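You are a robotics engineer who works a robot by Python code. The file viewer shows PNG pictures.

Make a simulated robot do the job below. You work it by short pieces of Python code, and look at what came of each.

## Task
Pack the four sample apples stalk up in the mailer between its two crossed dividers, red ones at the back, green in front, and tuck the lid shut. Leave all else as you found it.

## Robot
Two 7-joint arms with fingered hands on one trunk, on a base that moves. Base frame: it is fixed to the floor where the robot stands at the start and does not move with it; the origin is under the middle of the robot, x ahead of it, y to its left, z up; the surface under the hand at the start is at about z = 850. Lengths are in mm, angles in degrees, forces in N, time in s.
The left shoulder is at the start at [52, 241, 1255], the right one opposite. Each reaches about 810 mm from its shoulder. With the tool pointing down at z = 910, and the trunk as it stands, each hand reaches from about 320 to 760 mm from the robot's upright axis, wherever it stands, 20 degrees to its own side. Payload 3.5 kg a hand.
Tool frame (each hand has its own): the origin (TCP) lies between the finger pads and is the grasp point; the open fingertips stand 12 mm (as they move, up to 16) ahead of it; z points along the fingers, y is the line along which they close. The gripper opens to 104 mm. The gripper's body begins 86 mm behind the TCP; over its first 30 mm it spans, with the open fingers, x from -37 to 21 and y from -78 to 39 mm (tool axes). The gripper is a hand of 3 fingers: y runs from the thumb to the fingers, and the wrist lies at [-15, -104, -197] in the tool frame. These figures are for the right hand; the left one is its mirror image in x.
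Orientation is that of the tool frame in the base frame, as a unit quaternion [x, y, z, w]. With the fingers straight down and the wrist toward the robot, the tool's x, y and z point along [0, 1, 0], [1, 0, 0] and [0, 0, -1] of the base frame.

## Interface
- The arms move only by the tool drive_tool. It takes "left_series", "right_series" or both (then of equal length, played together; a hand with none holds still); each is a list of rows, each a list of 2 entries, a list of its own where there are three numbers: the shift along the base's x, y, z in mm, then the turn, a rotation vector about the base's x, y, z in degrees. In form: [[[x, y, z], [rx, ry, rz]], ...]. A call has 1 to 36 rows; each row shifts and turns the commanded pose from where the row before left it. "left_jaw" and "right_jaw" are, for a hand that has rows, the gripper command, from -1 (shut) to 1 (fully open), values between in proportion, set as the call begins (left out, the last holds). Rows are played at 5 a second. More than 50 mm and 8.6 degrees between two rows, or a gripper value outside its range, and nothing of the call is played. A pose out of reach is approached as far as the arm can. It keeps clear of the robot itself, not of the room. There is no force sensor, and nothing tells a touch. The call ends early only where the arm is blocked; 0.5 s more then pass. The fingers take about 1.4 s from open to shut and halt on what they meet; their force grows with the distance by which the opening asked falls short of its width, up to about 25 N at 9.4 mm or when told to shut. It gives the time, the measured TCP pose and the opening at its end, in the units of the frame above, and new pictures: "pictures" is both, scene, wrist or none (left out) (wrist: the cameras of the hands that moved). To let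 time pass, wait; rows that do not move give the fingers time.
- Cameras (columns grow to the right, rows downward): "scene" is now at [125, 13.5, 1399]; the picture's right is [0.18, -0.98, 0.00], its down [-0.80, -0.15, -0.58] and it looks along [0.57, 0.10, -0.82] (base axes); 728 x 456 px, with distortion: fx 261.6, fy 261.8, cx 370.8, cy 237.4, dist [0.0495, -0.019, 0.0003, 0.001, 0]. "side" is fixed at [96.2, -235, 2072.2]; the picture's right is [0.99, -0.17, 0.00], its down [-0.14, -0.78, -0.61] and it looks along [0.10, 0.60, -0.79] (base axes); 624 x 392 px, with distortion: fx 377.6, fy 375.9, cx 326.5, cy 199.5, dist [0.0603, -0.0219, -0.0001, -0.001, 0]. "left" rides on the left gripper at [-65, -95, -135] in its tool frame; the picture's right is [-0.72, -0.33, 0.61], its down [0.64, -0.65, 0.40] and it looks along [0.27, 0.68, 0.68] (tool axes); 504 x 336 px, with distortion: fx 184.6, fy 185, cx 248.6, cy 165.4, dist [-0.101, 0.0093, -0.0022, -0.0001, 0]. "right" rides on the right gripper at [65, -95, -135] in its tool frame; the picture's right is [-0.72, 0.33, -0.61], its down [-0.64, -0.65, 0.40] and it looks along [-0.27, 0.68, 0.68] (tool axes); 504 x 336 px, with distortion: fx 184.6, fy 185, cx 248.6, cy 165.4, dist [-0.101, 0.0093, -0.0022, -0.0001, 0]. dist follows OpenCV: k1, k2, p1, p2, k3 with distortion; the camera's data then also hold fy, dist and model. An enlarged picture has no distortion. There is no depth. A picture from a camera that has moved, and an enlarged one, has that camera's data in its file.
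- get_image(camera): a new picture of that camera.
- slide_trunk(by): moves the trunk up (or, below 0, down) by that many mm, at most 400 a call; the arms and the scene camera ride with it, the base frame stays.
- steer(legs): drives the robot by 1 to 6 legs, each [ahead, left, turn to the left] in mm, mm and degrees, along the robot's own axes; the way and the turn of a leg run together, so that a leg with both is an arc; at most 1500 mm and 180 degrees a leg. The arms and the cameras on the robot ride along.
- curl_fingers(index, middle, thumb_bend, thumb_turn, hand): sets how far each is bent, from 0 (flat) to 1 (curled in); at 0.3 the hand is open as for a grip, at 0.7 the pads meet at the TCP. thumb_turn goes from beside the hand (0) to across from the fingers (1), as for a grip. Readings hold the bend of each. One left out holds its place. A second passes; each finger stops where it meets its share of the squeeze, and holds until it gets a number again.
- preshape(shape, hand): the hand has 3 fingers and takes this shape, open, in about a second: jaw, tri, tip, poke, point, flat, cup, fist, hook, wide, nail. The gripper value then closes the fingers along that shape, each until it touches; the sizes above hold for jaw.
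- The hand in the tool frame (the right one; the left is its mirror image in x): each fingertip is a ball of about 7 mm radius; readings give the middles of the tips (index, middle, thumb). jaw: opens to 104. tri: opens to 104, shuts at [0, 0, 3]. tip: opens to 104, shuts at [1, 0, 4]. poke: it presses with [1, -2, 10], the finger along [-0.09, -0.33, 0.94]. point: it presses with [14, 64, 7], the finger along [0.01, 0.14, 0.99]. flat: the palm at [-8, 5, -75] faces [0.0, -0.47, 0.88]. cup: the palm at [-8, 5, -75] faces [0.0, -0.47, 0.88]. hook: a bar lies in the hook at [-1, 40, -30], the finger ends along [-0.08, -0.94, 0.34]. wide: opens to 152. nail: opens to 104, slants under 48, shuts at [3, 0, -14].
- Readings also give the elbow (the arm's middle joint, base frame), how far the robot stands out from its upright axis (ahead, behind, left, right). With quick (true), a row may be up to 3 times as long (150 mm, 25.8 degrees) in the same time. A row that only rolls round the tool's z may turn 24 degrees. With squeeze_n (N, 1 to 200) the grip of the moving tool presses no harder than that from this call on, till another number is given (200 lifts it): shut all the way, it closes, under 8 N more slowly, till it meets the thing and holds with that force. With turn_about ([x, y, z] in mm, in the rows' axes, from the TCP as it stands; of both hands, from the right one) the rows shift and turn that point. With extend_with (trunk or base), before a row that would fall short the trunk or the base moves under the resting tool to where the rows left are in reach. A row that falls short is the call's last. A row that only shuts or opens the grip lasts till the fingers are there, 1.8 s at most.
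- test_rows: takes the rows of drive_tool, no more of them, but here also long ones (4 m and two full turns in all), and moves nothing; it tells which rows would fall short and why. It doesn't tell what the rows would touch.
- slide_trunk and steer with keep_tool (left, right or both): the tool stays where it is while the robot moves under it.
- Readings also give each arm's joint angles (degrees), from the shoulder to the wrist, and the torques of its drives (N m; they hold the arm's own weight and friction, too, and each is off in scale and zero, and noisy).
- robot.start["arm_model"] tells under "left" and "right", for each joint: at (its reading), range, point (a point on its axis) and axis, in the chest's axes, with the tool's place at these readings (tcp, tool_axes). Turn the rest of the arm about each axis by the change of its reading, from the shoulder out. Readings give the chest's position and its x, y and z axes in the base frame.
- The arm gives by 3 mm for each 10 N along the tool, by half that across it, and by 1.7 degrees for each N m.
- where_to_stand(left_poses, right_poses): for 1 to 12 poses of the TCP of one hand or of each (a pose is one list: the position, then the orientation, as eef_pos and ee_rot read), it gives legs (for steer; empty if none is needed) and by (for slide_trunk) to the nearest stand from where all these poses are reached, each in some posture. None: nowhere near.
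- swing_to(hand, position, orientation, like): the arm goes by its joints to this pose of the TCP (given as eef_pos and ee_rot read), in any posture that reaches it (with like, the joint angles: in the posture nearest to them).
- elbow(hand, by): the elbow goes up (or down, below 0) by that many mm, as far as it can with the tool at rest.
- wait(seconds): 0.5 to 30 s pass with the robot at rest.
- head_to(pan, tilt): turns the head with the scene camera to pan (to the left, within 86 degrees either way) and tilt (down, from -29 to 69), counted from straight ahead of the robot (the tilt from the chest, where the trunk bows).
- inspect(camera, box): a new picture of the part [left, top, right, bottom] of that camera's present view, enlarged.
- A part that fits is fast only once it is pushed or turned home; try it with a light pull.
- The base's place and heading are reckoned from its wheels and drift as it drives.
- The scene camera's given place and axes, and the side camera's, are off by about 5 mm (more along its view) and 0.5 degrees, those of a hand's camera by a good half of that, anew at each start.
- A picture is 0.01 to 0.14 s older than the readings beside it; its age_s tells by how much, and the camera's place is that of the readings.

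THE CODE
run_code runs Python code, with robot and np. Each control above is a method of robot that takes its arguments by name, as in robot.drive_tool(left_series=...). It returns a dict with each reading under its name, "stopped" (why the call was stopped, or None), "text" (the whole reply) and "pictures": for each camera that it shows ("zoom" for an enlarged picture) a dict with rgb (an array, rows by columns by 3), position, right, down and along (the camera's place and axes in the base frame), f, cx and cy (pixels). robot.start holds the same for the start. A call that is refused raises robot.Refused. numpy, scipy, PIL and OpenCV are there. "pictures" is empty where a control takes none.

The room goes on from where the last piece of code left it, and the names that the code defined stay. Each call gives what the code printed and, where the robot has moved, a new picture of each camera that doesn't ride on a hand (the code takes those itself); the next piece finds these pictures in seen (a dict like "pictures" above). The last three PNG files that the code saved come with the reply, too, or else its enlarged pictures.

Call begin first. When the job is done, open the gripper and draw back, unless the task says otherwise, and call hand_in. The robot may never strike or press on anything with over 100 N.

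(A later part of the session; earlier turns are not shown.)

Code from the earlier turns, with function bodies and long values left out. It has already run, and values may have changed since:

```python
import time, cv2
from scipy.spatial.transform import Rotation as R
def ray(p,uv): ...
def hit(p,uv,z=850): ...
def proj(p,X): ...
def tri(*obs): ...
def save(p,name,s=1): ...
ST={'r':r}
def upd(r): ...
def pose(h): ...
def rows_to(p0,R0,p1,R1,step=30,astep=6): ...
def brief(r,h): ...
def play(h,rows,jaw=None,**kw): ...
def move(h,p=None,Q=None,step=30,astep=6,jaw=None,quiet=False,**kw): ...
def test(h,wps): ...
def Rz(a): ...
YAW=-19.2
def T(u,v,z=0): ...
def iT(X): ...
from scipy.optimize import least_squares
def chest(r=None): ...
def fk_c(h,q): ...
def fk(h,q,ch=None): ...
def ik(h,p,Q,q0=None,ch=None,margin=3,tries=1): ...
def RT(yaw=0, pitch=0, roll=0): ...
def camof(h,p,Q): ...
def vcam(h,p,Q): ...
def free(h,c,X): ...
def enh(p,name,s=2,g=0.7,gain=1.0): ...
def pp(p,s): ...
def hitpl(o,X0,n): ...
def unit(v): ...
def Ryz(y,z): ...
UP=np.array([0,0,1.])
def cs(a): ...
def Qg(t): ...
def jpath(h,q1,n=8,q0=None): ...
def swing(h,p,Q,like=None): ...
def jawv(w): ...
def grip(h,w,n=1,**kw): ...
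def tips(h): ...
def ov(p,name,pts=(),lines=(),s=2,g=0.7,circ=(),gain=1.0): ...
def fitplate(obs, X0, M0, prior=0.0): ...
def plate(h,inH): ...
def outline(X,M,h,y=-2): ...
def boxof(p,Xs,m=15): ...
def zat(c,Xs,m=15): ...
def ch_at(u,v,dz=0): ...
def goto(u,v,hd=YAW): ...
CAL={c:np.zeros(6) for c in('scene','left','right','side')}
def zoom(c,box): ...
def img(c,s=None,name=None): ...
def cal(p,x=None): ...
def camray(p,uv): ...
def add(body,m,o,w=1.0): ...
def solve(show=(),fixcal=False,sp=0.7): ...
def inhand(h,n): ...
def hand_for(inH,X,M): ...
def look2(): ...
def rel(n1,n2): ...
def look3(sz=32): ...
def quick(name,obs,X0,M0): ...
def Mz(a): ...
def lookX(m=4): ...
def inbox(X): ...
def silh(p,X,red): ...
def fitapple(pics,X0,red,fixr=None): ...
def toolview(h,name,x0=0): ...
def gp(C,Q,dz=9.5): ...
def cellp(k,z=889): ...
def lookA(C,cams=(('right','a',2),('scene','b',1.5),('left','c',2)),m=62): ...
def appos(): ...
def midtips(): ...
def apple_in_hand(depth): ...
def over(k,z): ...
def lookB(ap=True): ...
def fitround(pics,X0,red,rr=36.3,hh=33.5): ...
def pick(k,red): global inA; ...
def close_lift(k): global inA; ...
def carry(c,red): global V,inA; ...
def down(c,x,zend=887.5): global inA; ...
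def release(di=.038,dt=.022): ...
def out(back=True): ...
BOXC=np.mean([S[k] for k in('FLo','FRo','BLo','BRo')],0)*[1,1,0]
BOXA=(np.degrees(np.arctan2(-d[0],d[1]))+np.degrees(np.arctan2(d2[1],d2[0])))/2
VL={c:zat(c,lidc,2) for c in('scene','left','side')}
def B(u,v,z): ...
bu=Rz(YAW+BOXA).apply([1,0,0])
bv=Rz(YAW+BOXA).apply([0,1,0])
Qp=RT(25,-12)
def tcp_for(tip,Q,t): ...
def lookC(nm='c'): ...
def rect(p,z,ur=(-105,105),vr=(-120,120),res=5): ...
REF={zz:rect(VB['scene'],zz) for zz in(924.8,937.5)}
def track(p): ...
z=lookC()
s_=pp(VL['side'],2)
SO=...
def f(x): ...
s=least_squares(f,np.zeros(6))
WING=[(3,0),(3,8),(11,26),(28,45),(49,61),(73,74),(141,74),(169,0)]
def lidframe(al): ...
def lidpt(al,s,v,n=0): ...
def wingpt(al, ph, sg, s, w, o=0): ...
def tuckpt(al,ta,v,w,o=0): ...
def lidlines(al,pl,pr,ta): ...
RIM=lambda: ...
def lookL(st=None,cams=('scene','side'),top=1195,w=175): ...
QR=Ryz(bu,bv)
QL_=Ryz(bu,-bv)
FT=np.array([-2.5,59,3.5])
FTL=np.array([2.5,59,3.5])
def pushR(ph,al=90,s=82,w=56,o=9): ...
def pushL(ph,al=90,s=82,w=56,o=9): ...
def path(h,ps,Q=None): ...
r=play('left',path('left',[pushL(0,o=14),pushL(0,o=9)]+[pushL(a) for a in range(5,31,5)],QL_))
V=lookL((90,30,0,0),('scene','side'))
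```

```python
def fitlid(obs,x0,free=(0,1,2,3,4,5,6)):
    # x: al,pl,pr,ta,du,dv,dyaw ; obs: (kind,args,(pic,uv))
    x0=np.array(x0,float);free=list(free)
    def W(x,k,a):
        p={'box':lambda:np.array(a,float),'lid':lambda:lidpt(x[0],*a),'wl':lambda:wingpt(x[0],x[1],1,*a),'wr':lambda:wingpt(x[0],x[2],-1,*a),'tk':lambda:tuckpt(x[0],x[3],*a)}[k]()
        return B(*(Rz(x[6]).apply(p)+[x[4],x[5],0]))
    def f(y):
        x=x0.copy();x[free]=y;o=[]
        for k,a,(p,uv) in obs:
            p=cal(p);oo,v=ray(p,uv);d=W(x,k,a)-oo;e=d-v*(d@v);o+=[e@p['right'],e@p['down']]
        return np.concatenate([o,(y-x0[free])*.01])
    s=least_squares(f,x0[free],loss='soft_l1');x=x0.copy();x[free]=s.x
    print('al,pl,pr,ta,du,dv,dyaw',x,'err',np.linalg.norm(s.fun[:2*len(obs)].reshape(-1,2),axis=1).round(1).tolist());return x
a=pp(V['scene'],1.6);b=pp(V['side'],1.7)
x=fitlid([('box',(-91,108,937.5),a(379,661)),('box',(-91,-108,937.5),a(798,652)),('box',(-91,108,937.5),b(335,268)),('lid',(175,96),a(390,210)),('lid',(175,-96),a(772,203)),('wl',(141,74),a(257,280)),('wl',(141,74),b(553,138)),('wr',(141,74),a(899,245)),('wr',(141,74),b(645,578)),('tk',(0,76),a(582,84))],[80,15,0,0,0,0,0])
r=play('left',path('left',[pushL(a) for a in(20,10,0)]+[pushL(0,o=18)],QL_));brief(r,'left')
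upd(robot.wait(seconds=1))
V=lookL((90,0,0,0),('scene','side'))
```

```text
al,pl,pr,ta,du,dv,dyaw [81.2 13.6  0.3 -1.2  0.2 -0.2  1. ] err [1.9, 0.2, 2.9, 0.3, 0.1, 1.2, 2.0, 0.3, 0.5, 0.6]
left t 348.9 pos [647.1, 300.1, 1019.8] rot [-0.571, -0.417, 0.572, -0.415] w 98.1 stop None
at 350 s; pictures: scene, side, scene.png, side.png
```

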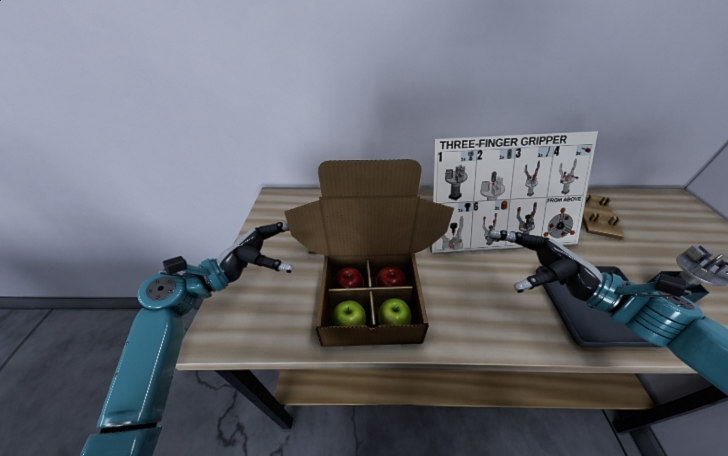

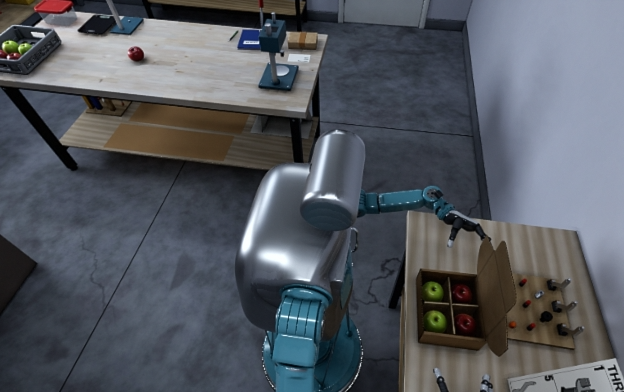

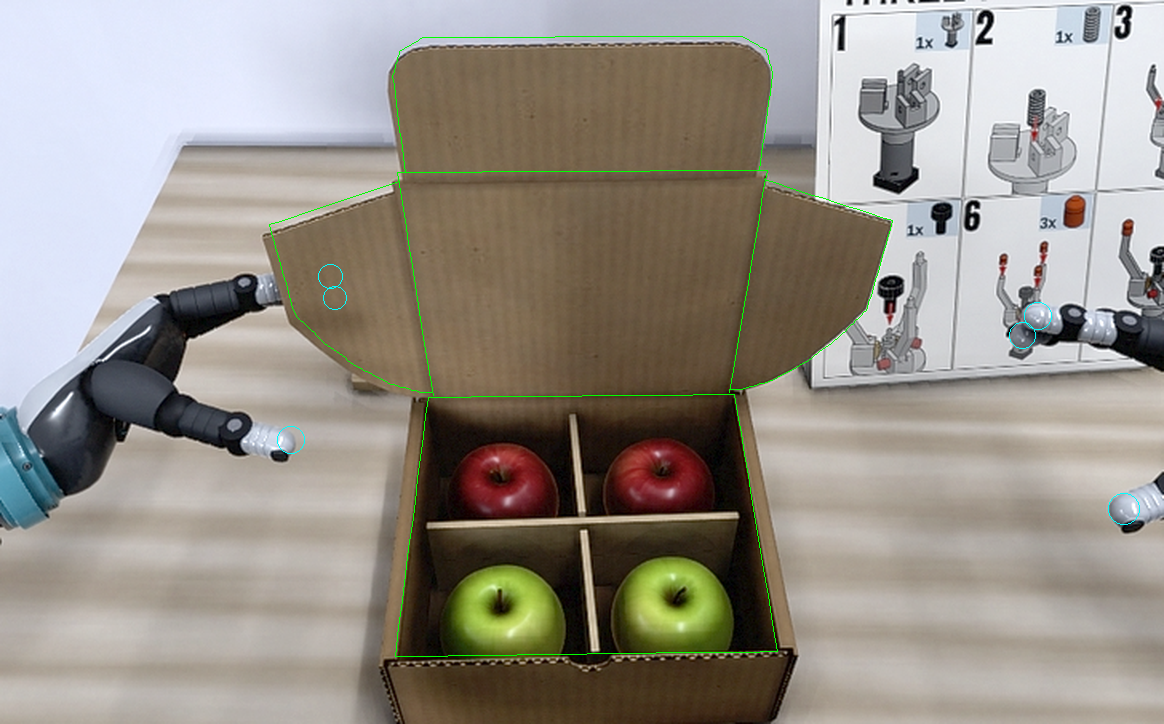

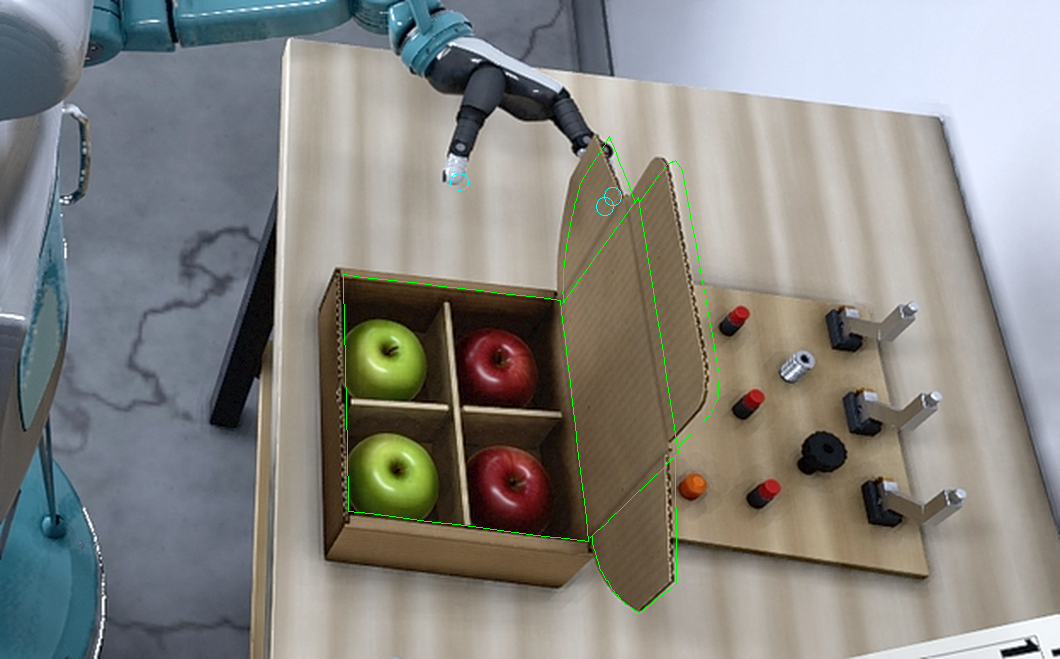

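```python
def trackbox(p=None,update=True):
    global BOXC,BOXA,bu,bv
    p=p or zat('scene',[B(a,b,937) for a in(-110,-60) for b in(-125,125)],1)
    g=lambda a:cv2.cvtColor(a,cv2.COLOR_RGB2GRAY).astype(np.float32)
    cur=rect(p,937.5,ur=(-125,105),vr=(-140,140));o=[]
    for u,v in((-89,103),(-89,-103)):
        r0=int(round((105-u)*5));c0=int(round((120-v)*5));hh=26;m=70
        tp=g(REF[937.5][r0-hh:r0+hh,c0-hh:c0+hh]);c1=c0+100
        cc=cv2.matchTemplate(g(cur[r0-hh-m:r0+hh+m,c1-hh-m:c1+hh+m]),tp,cv2.TM_CCOEFF_NORMED);i,j=np.unravel_index(cc.argmax(),cc.shape)
        o.append((-(i-m)/5,-(j-m)/5,cc.max()))
    o=np.array(o);dy=np.degrees((o[1,0]-o[0,0])/206);du=o[:,0].mean();dv=o[:,1].mean()+89*np.radians(dy)
    ok=o[:,2].min()>0.75 and abs(o[0,1]-o[1,1])<2
    if ok and update:
        BOXC=B(du,dv,0);BOXA+=dy;bu=Rz(YAW+BOXA).apply([1,0,0]);bv=Rz(YAW+BOXA).apply([0,1,0])
    print('box moved',round(du,1),round(dv,1),round(dy,2),'score',o[:,2].round(2).tolist(),'ok' if ok else 'NOT USED','now',iT(BOXC)[:2],round(BOXA,2))
trackbox(V['scene']);trackbox()
def both(pl,pr,Ql=None,Qr=None,**kw):
    rl=path('left',pl,Ql);rr=path('right',pr,Qr);r=None
    for i in range(0,len(rl),36):
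        r=upd(robot.drive_tool(left_series=rl[i:i+36],right_series=rr[i:i+36],**kw))
        if r['stopped']: print('STOPPED',r['stopped']);break
    print('t',r['time'],'errL',pose('left')[0]-pl[-1],'errR',pose('right')[0]-pr[-1]);return r
QR=Ryz(bu,bv);QL_=Ryz(bu,-bv)
S_,W_=74,60
t=test('right',[(pushR(0,s=S_,w=110,o=22),QR),(pushR(0,s=S_,w=W_,o=22),QR)]+[(pushR(a,s=S_,w=W_),QR) for a in(0,30,60,90,130)])
r=move('right',pushR(0,s=S_,w=110,o=20),QR,step=20)
r=move('right',pushR(0,s=S_,w=W_,o=16),QR,step=12);print(r['right_joint angles'])
r=move('left',pushL(0,s=S_,w=W_,o=16),QL_,step=6)
print([inbox(t) for h in('left','right') for t in tips(h)[:2]])
V=lookL((88.5,2,0,0),('scene','side'))
```

```text
box moved -1.4 -0.2 0.78 score [0.94, 0.94] ok now [467.4 341.8] 2.38
box moved -0.3 -0.1 0.06 score [0.98, 0.98] ok now [467.1 341.7] 2.43
every row is in reach
right fingertips at the last pose, as now bent (base frame): [[570.0, 96.0, 1020.0], [572.0, 96.0, 1003.0], [458.0, 128.0, 1014.0]]
right t 351.4 pos [543.8, -46.7, 1014.0] rot [0.567, 0.421, 0.57, -0.42] w 102.6 stop None
right t 352.8 pos [551.7, 3.5, 1015.1] rot [0.567, 0.423, 0.567, -0.423] w 102.6 stop None
[22.2, 40.8, -26.8, 88.2, 136.8, -36.9, -4.1]
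left t 353.6 pos [644.2, 308.2, 1017.0] rot [-0.566, -0.421, 0.569, -0.422] w 99.0 stop None
[array([ 106.7,  156.2, 1022.6]), array([ 105.7,  156.3, 1006.1]), array([ 103.6, -156.1, 1021.4]), array([ 104.9, -154.7, 1004.9])]
at 354 s; pictures: scene, side, scene.png, side.png
```

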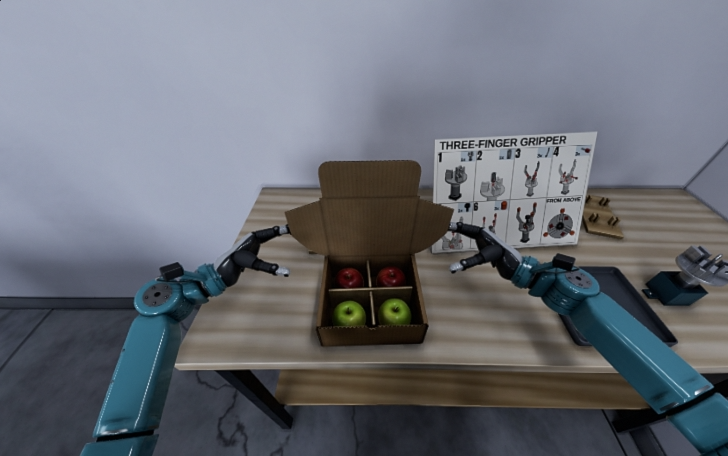

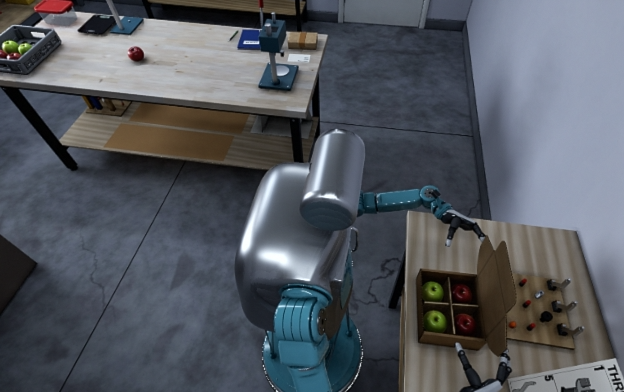

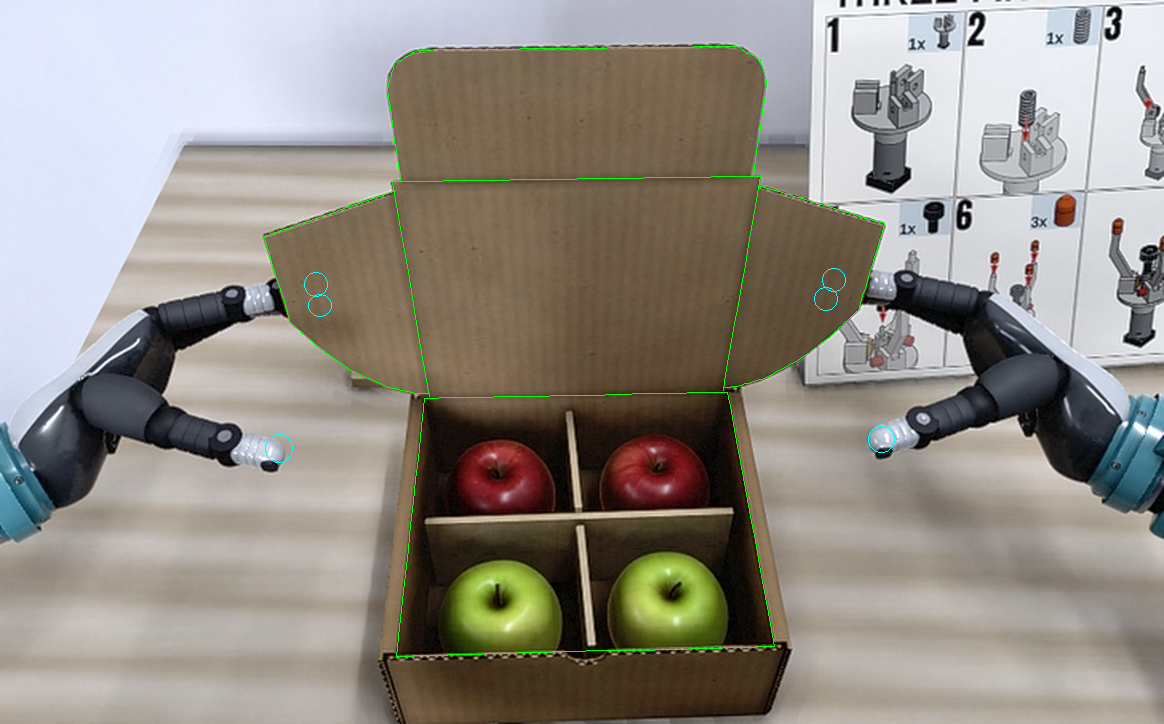

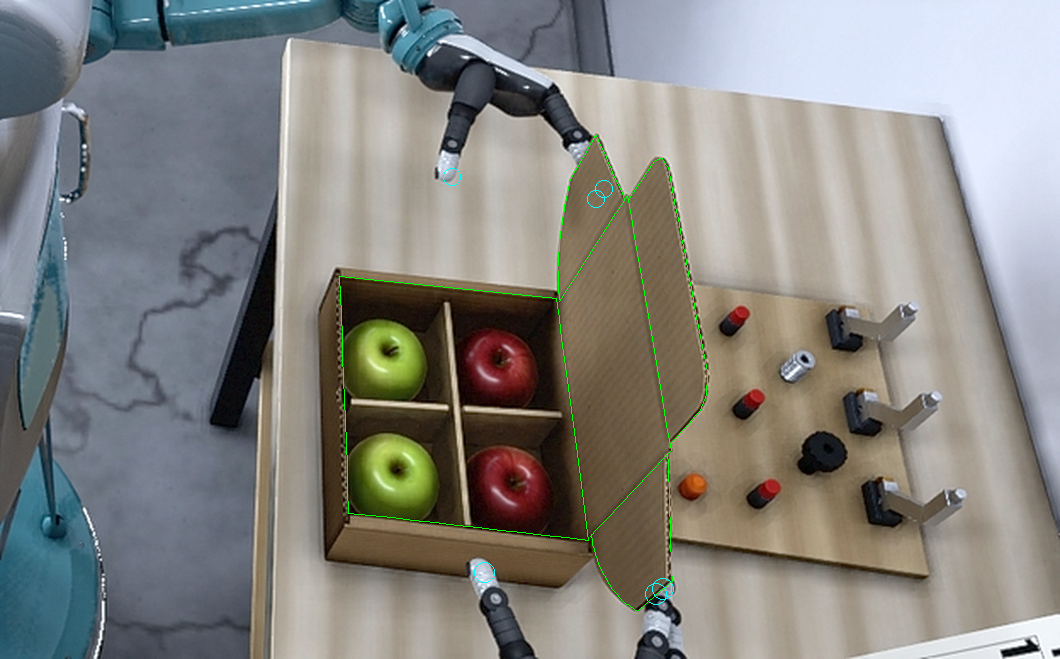

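```python
angs=list(range(0,46,5))
r=both([pushL(a,s=S_,w=W_) for a in angs],[pushR(a,s=S_,w=W_) for a in angs],QL_,QR)
trackbox(update=False)
V=lookL((78,35,35,0),('scene','side'))
```

```text
t 356.1 errL [ 2.   0.9 -0.5] errR [-0.1 -1.3 -1.6]
box moved -5.6 -6.1 -3.45 score [0.47, 0.53] NOT USED now [467.1 341.7] 2.43
at 359 s; pictures: scene, side, scene.png, side.png
```

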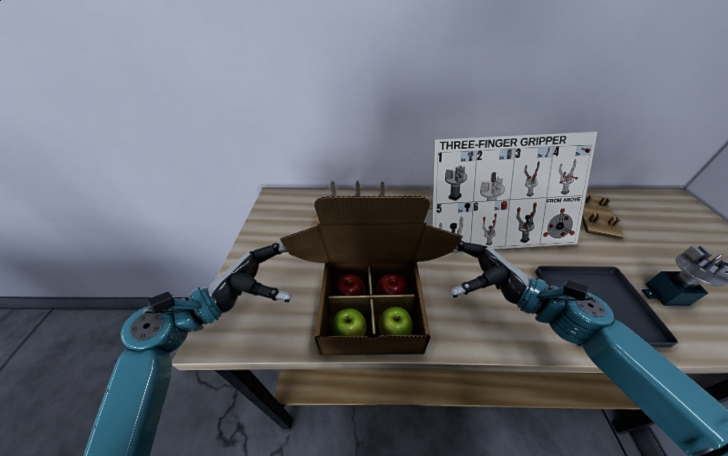

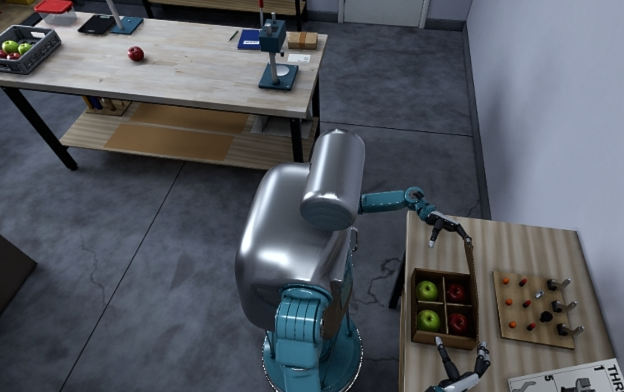

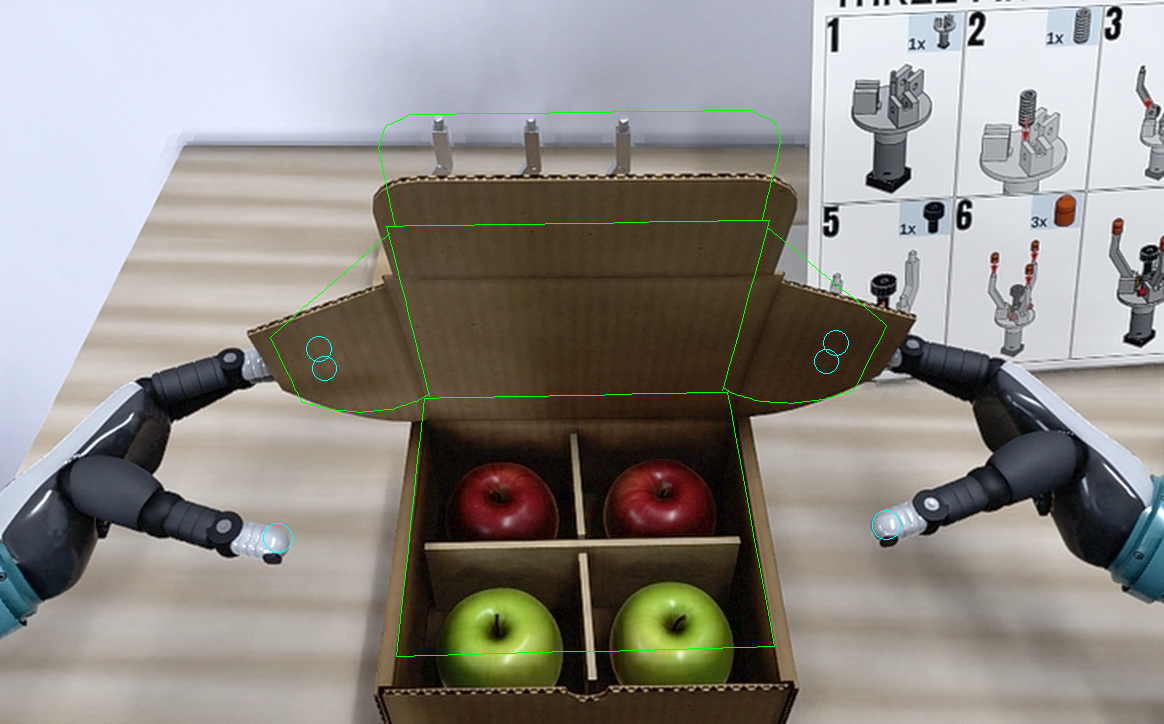

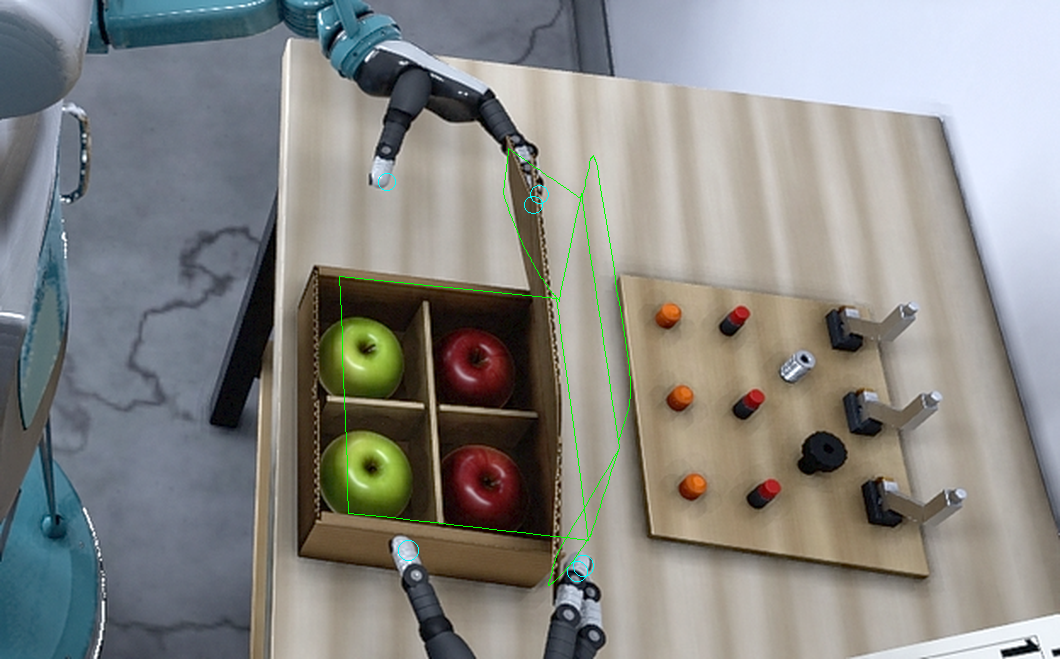

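```python
a=pp(V['scene'],1.6);b=pp(V['side'],1.7)
x=fitlid([('box',(-91,108,937.5),a(374,694)),('box',(-91,-108,937.5),a(799,689)),('box',(-91,108,937.5),b(314,266)),('box',(-91,-108,937.5),b(318,523)),('lid',(175,96),a(383,277)),('lid',(175,-96),a(783,273)),('wl',(141,74),a(247,331)),('wl',(141,74),b(508,137)),('wr',(141,74),a(915,316)),('tk',(0,76),a(586,178))],[75,15,15,0,-18,0,0])
angs=[35,25,15,5,0]
r=both([pushL(a,s=S_,w=W_+15,o=12) for a in angs]+[pushL(0,s=S_,w=110,o=12)],[pushR(a,s=S_,w=W_+15,o=12) for a in angs]+[pushR(0,s=S_,w=110,o=12)],QL_,QR)
def shiftbox(du,dv,dy):
    global BOXC,BOXA,bu,bv
    BOXC=B(du,dv,0);BOXA+=dy;bu=Rz(YAW+BOXA).apply([1,0,0]);bv=Rz(YAW+BOXA).apply([0,1,0])
shiftbox(*x[4:]);trackbox();trackbox()
V=lookL((86,3,3,0),('scene','side'))
```

```text
al,pl,pr,ta,du,dv,dyaw [ 73.    9.2   4.7  -0.4 -19.5  -1.   -0.6] err [1.1, 0.5, 1.7, 1.1, 0.1, 0.5, 1.3, 1.4, 0.3, 0.5]
t 362.8 errL [-2.   0.1  1.7] errR [ 2.7 -0.8 -0.1]
box moved 0.0 -0.3 -0.33 score [0.95, 0.98] ok now [447.7 339.6] 1.51
box moved 0.0 0.0 0.0 score [0.96, 0.97] ok now [447.7 339.6] 1.51
at 366 s; pictures: scene, side, scene.png, side.png
```

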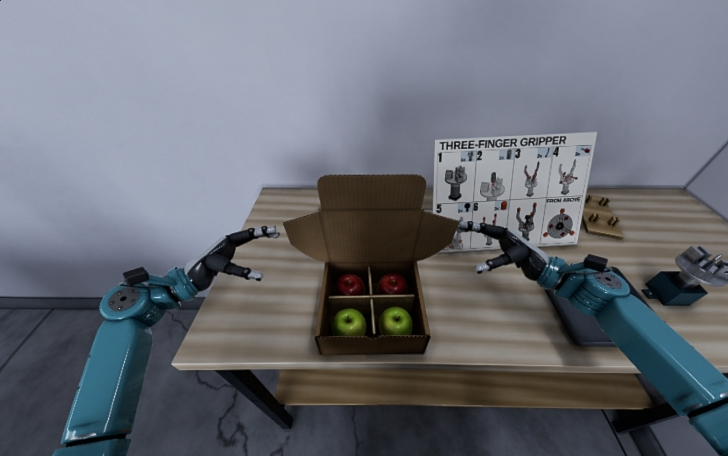

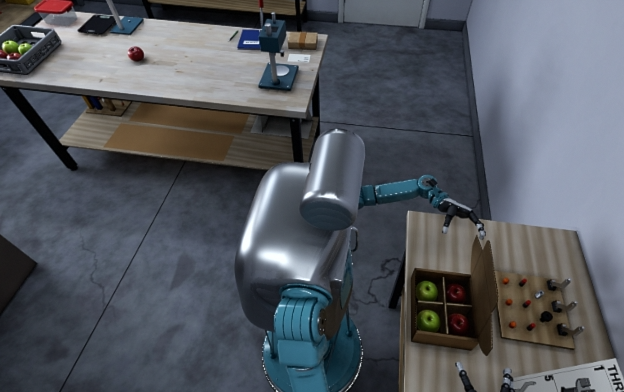

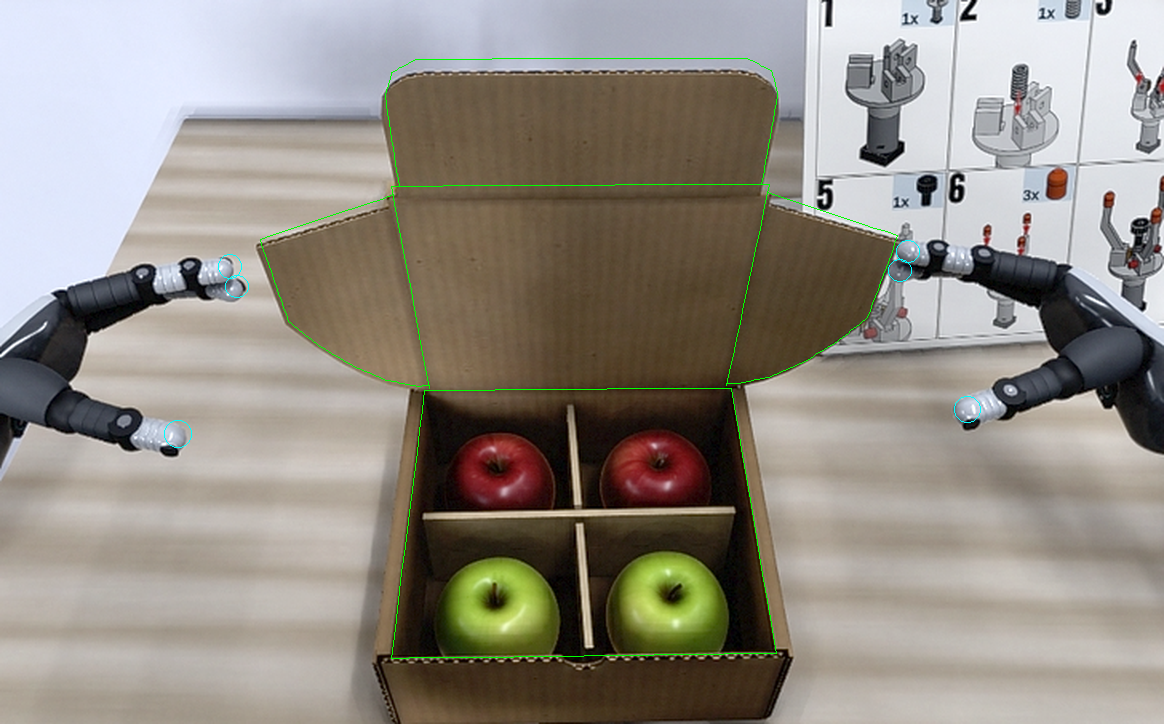

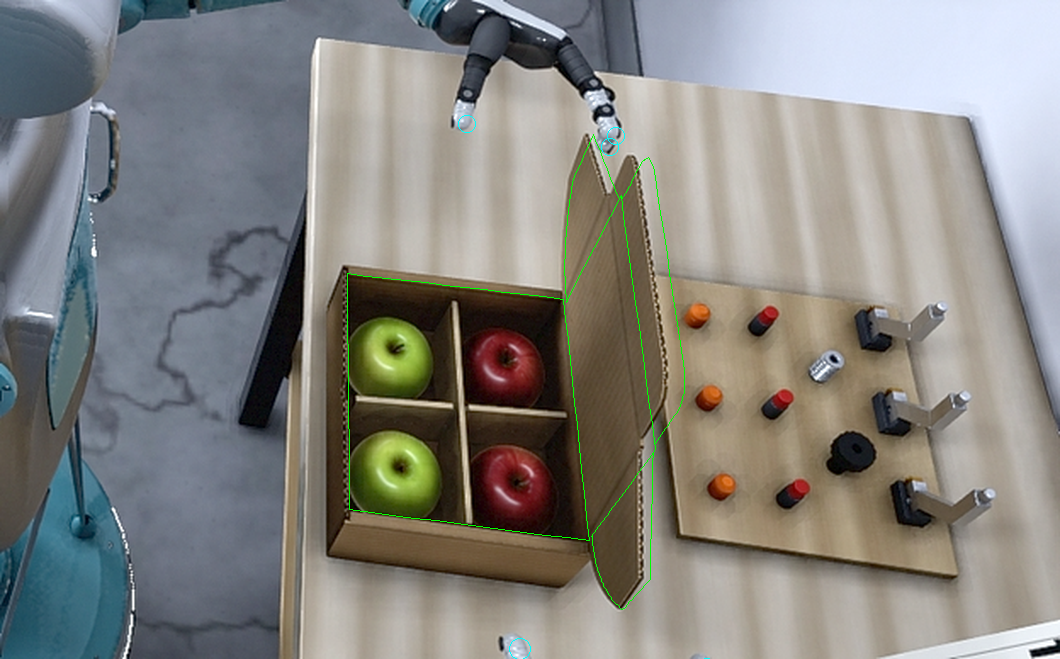

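```python
print('board front',iT(hit(*pp(cal(V['side']),1.7)(680,533),858)),'edge',iT(hit(*pp(cal(V['scene']),1.6)(300,745),852)))
r=move('left',B(0,260,1040),QL_,step=25)
r=move('right',B(-40,-230,1050),QR,step=25)
r=upd(robot.preshape(shape='poke',hand='right'));tipP=np.array([1,4.8,3.7])
Qf=RT(70,20)
pa=tcp_for(B(-112,0,917),Qf,tipP)
t=test('right',[(pa+110*UP-80*bv,Qf),(pa+60*UP,Qf),(pa,Qf),(pa+50*bu,Qf)])
if 'every row is in reach' in t['text']:
    r=move('right',pa+110*UP-80*bv,Qf,step=30,astep=7)
    r=move('right',pa+60*UP,Qf,step=25)
    r=move('right',pa,Qf,step=12)
    print(r['right_joint angles'],[inbox(t) for t in tips('right')])
    V=lookL((83.5,2,1,0),('side','left'))
```

```text
board front [637.5 289.9 858. ] edge [344.  497.5 852. ]
left t 369.6 pos [611.4, 422.1, 1037.6] rot [0.567, 0.422, -0.567, 0.422] w 95.4 stop None
right t 371.2 pos [427.1, -33.0, 1048.6] rot [0.571, 0.421, 0.566, -0.421] w 101.9 stop None
right hand would fall short: row 1, 2, 3 (row 1: joint 4 at its end (1 is at the shoulder); short by 32.0 mm and 23.0 degrees; another posture of the arm reaches the last pose; with extend_with the robot looks for a place from which the rows are in reach)
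right fingertips at the last pose, as now bent (base frame): [[474.0, 191.0, 917.0], [460.0, 183.0, 966.0], [451.0, 196.0, 956.0]]
at 373 s; pictures: scene, side
```

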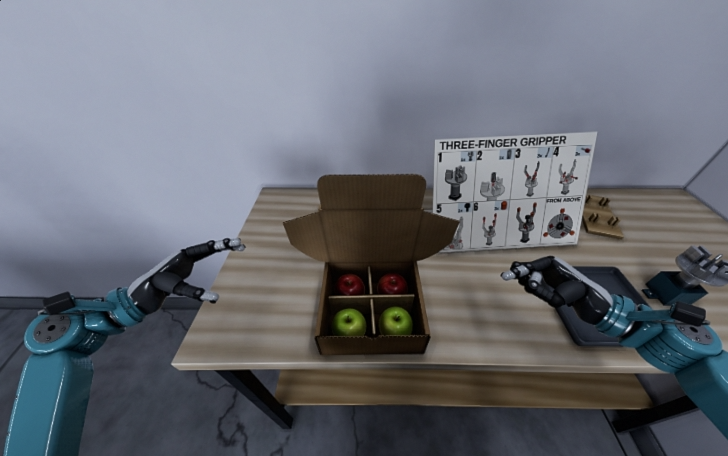

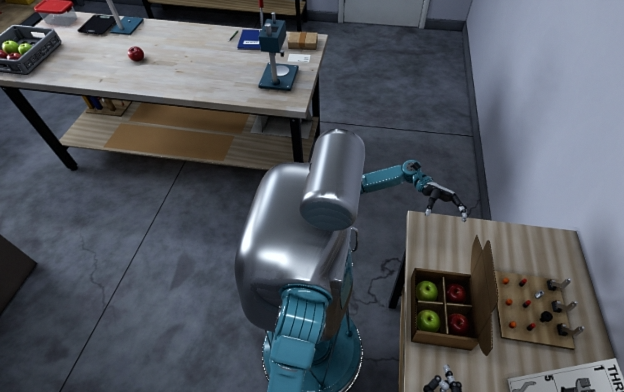

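```python
r=robot.wait(seconds=0.5)
print(r['text'])
```

```text
time: 375.8
left_eef_pos: [612.3, 421.2, 1037.3]
left_ee_rot: [-0.567, -0.421, 0.568, -0.422]
left_gripper_width: 95.4
left_shape: jaw
left_bend: [0.32, 0.3, 0.34, 0.97]
left_fingertips: [[-6.2, 58.7, 2.9], [10.8, 59.0, 3.0], [0.7, -60.4, 1.0]]
left_joint angles: [0.2, 22.2, 22.5, 102.3, 106.9, -67.4, 16.2]
left_joint torques: [4.68, 4.8, 2.12, 4.61, 0.97, 0.27, -0.02]
left_elbow: [294.7, 645.1, 973.3]
right_eef_pos: [426.7, -33.1, 1048.7]
right_ee_rot: [0.57, 0.422, 0.566, -0.421]
right_gripper_width: 0.0
right_shape: poke
right_bend: [0.71, 0.93, 1.0, 1.0]
right_fingertips: [[3.1, -1.1, 2.7], [-9.4, -3.6, -47.2], [5.9, -2.8, -40.5]]
right_joint angles: [-9.4, 51.2, 1.2, 108.1, 141.3, -42.2, -2.9]
right_joint torques: [2.51, 6.54, 3.46, 4.45, 0.9, 0.02, -0.08]
right_elbow: [-5.2, -143.1, 1062.7]
trunk travel left (down, up): [-349.0, 406.0]
robot x, y, heading: [119.9, 317.3, -19.3]
stands out: [504.0, 240.0, 507.0, 548.0]
chest position: [152.4, 306.5, 1254.8]
chest axes: [[0.9406, -0.3268, -0.0917], [0.3282, 0.9446, 0.0], [0.0866, -0.0301, 0.9958]]
head pan, tilt: [0.1, 45.0]
at 376 s; pictures: scene, side
```

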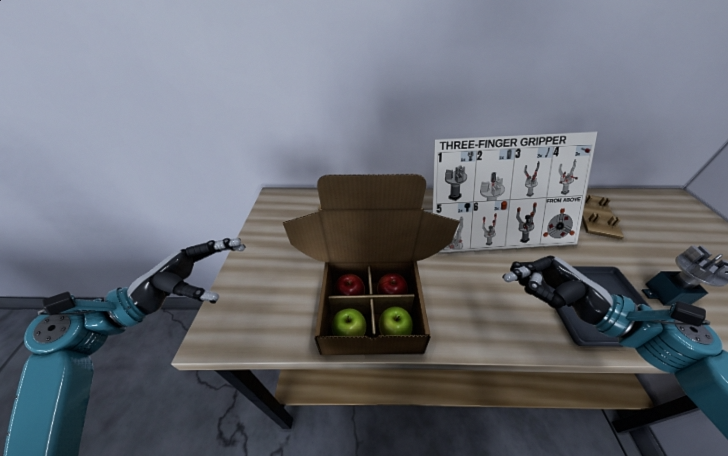

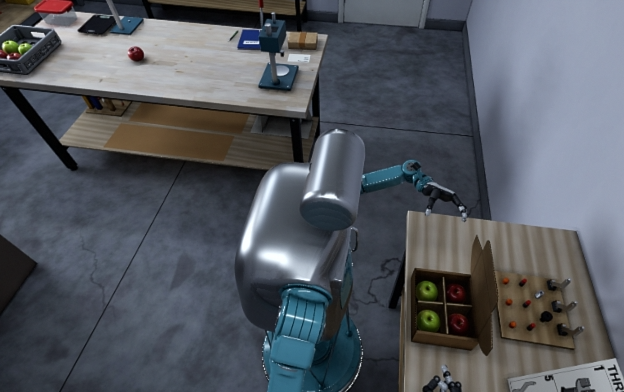

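```python
upd(r)
def RB(): return Rz(YAW+BOXA)
def mir(Q):
    Rb=RB().as_matrix();M=Rb@np.diag([1,-1,1])@Rb.T
    return R.from_matrix(M@Q.as_matrix()@np.diag([-1,1,1]))
dH=unit(np.array([15,104,197.]))
def QS(yaw,pitch,roll): return Rz(yaw+BOXA)*RT(0,pitch)*R.from_rotvec(dH*roll,degrees=True)
POKE=[(3,-1,3,7),(4,8,-22,9),(5,28,-45,13),(-10,25,-60,15),(-8,-15,-100,35),(0,-40,-85,18),(65,-95,-135,30),(-15,-104,-197,50)]
def show(tip,Q,h='right'):
    sg=1 if h=='right' else -1
    p=tip-Q.apply([3*sg,-1,3])
    for x,y,z,rr in POKE: print('  ',inbox(p+Q.apply([x*sg,y,z])).round(0),rr)
    return p
for ro in(0,-35,35):
    print(ro);Q=QS(25,52,ro);p=show(B(*lidpt(85,24,0,9)),Q)
    test('right',[(B(-40,-100,1060),Q),(p-30*bu,Q),(p+30*bu,Q)])
print(FT,FTL)
```

```text
0
   [ 79.   0. 961.] 7
   [ 66.  -5. 984.] 9
   [  60.   -7. 1014.] 13
   [  54.  -26. 1020.] 15
   [   2.  -48. 1014.] 35
   [ -4. -42. 985.] 18
   [-98. -14. 972.] 30
   [-114. -110. 1003.] 50
right hand would fall short: row 1 (row 1: joint 4 at its end (1 is at the shoulder); short by 30.0 mm and 21.0 degrees; another posture of the arm reaches the last pose; with extend_with the robot looks for a place from which the rows are in reach)
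right fingertips at the last pose, as now bent (base frame): [[637.0, 139.0, 962.0], [598.0, 122.0, 990.0], [601.0, 137.0, 988.0]]
-35
   [ 79.   0. 961.] 7
   [ 60.   4. 979.] 9
   [  45.   16. 1003.] 13
   [  38.    2. 1017.] 15
   [  -9.  -30. 1010.] 35
   [ -6. -40. 981.] 18
   [-93. -38. 934.] 30
   [-114. -108. 1004.] 50
right hand would fall short: row 1 (row 1: joint 4 at its end (1 is at the shoulder); short by 34.0 mm and 33.0 degrees; another posture of the arm reaches the last pose; with extend_with the robot looks for a place from which the rows are in reach)
right fingertips at the last pose, as now bent (base frame): [[637.0, 139.0, 962.0], [595.0, 135.0, 992.0], [598.0, 147.0, 981.0]]
35
   [ 79.   0. 961.] 7
   [ 71. -15. 981.] 9
   [  73.  -32. 1007.] 13
   [  65.  -52. 1005.] 15
   [  10.  -66. 1004.] 35
   [ -2. -46. 985.] 18
   [ -90.  -13. 1017.] 30
   [-114. -111. 1001.] 50
right hand would fall short: row 1 (row 1: joint 4 at its end (1 is at the shoulder); short by 24.0 mm and 12.0 degrees; another posture of the arm reaches the last pose; with extend_with the robot looks for a place from which the rows are in reach)
right fingertips at the last pose, as now bent (base frame): [[637.0, 139.0, 962.0], [598.0, 111.0, 981.0], [603.0, 126.0, 987.0]]
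[-2.5 59.   3.5] [ 2.5 59.   3.5]
at 378 s; pictures: scene, side
```

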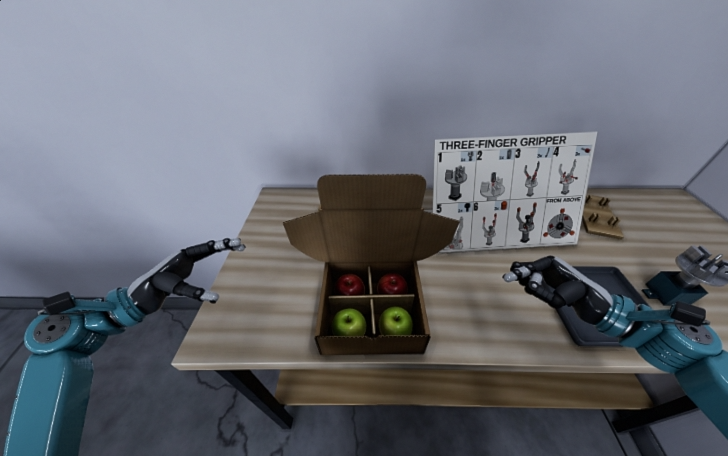

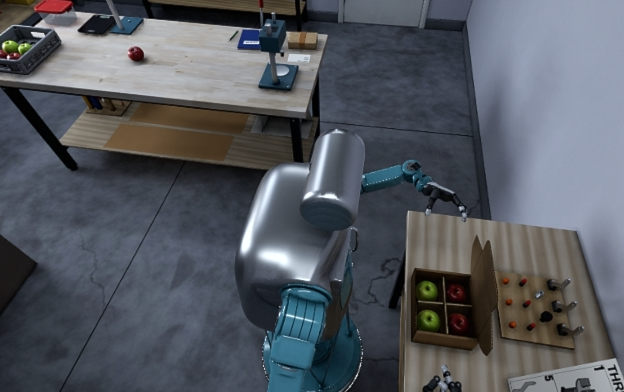

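```python
trackbox()
goto(-62,338)
trackbox()
Q=QS(28,55,15);p=show(B(*lidpt(85,24,0,9)),Q)
test('right',[(B(-10,-100,1050),Q),(p-30*bu,Q),(p+30*bu,Q)])
print(inbox(pose('right')[0]),inbox(pose('left')[0]))
```

```text
box moved -0.1 0.1 0.06 score [0.96, 0.97] ok now [447.6 339.7] 1.57
base [-63.7 339.1   0. ] -19.1 None
box moved -1.3 0.1 -0.06 score [0.96, 0.97] ok now [446.3 339.7] 1.51
   [ 79.   0. 961.] 7
   [ 68. -11. 983.] 9
   [  65.  -20. 1012.] 13
   [  59.  -40. 1014.] 15
   [   7.  -61. 1006.] 35
   [ -2. -49. 980.] 18
   [-97. -20. 983.] 30
   [-109. -121.  991.] 50
every row is in reach
right fingertips at the last pose, as now bent (base frame): [[637.0, 141.0, 960.0], [598.0, 116.0, 983.0], [601.0, 132.0, 984.0]]
[-108.7 -229.1 1049.6] [ -72.   260.4 1037.6]
at 384 s; pictures: scene, side, 656_zoom.png, 659_zoom.png
```

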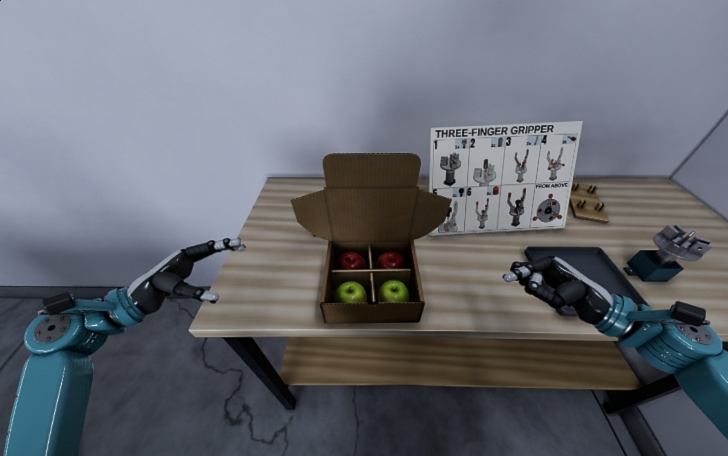

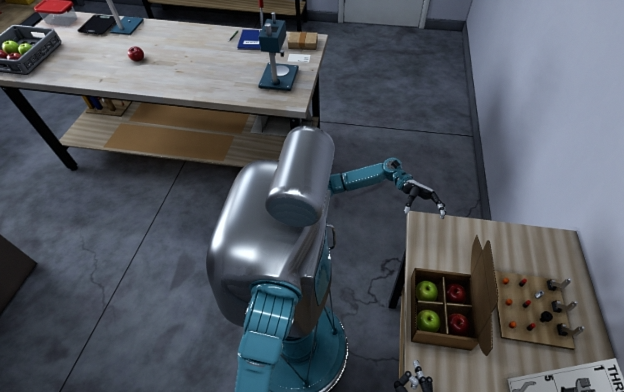

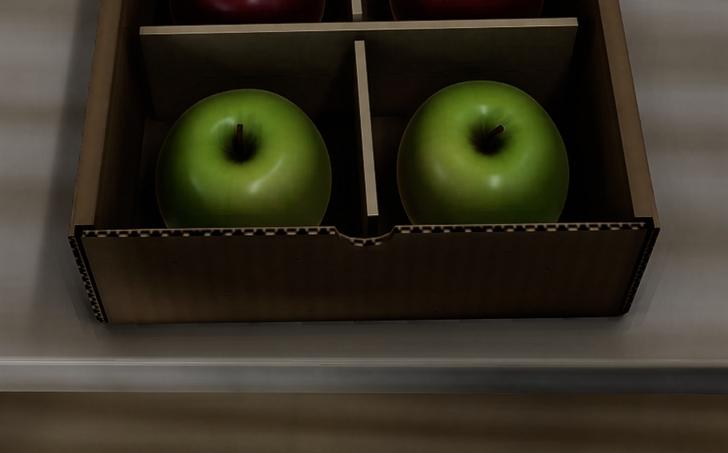

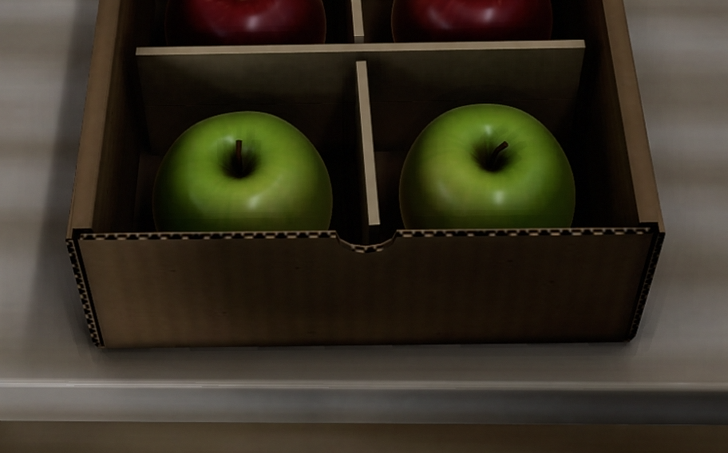

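```python
Qs=QS(28,55,15);tip0=B(*lidpt(84,22,0,9));p0=tip0-Qs.apply([3,-1,3])
move('right',B(-10,-100,1050),Qs)
move('right',p0-20*bu+[0,0,30],Qs)
move('right',p0-15*bu,Qs,step=15)
print(inbox(tips('right')),ST['r']['right_joint angles'])
o=lookL((83.5,1,1,0),('scene','side','right'))
```

```text
right t 389.1 pos [494.6, 82.1, 1047.1] rot [0.624, 0.631, 0.413, 0.206] w 0.0 stop None
right t 390.8 pos [587.4, 150.4, 991.3] rot [0.622, 0.631, 0.416, 0.208] w 0.0 stop None
right t 391.9 pos [591.0, 151.8, 960.3] rot [0.623, 0.631, 0.414, 0.205] w 0.0 stop None
[[ 61.6   0.3 958.7]
 [ 32.5 -35.2 982.1]
 [ 31.  -18.6 982.8]] [47.1, 28.2, -76.8, 93.7, 125.2, 37.5, -60.1]
at 395 s; pictures: scene, side, scene.png, side.png, right.png
```

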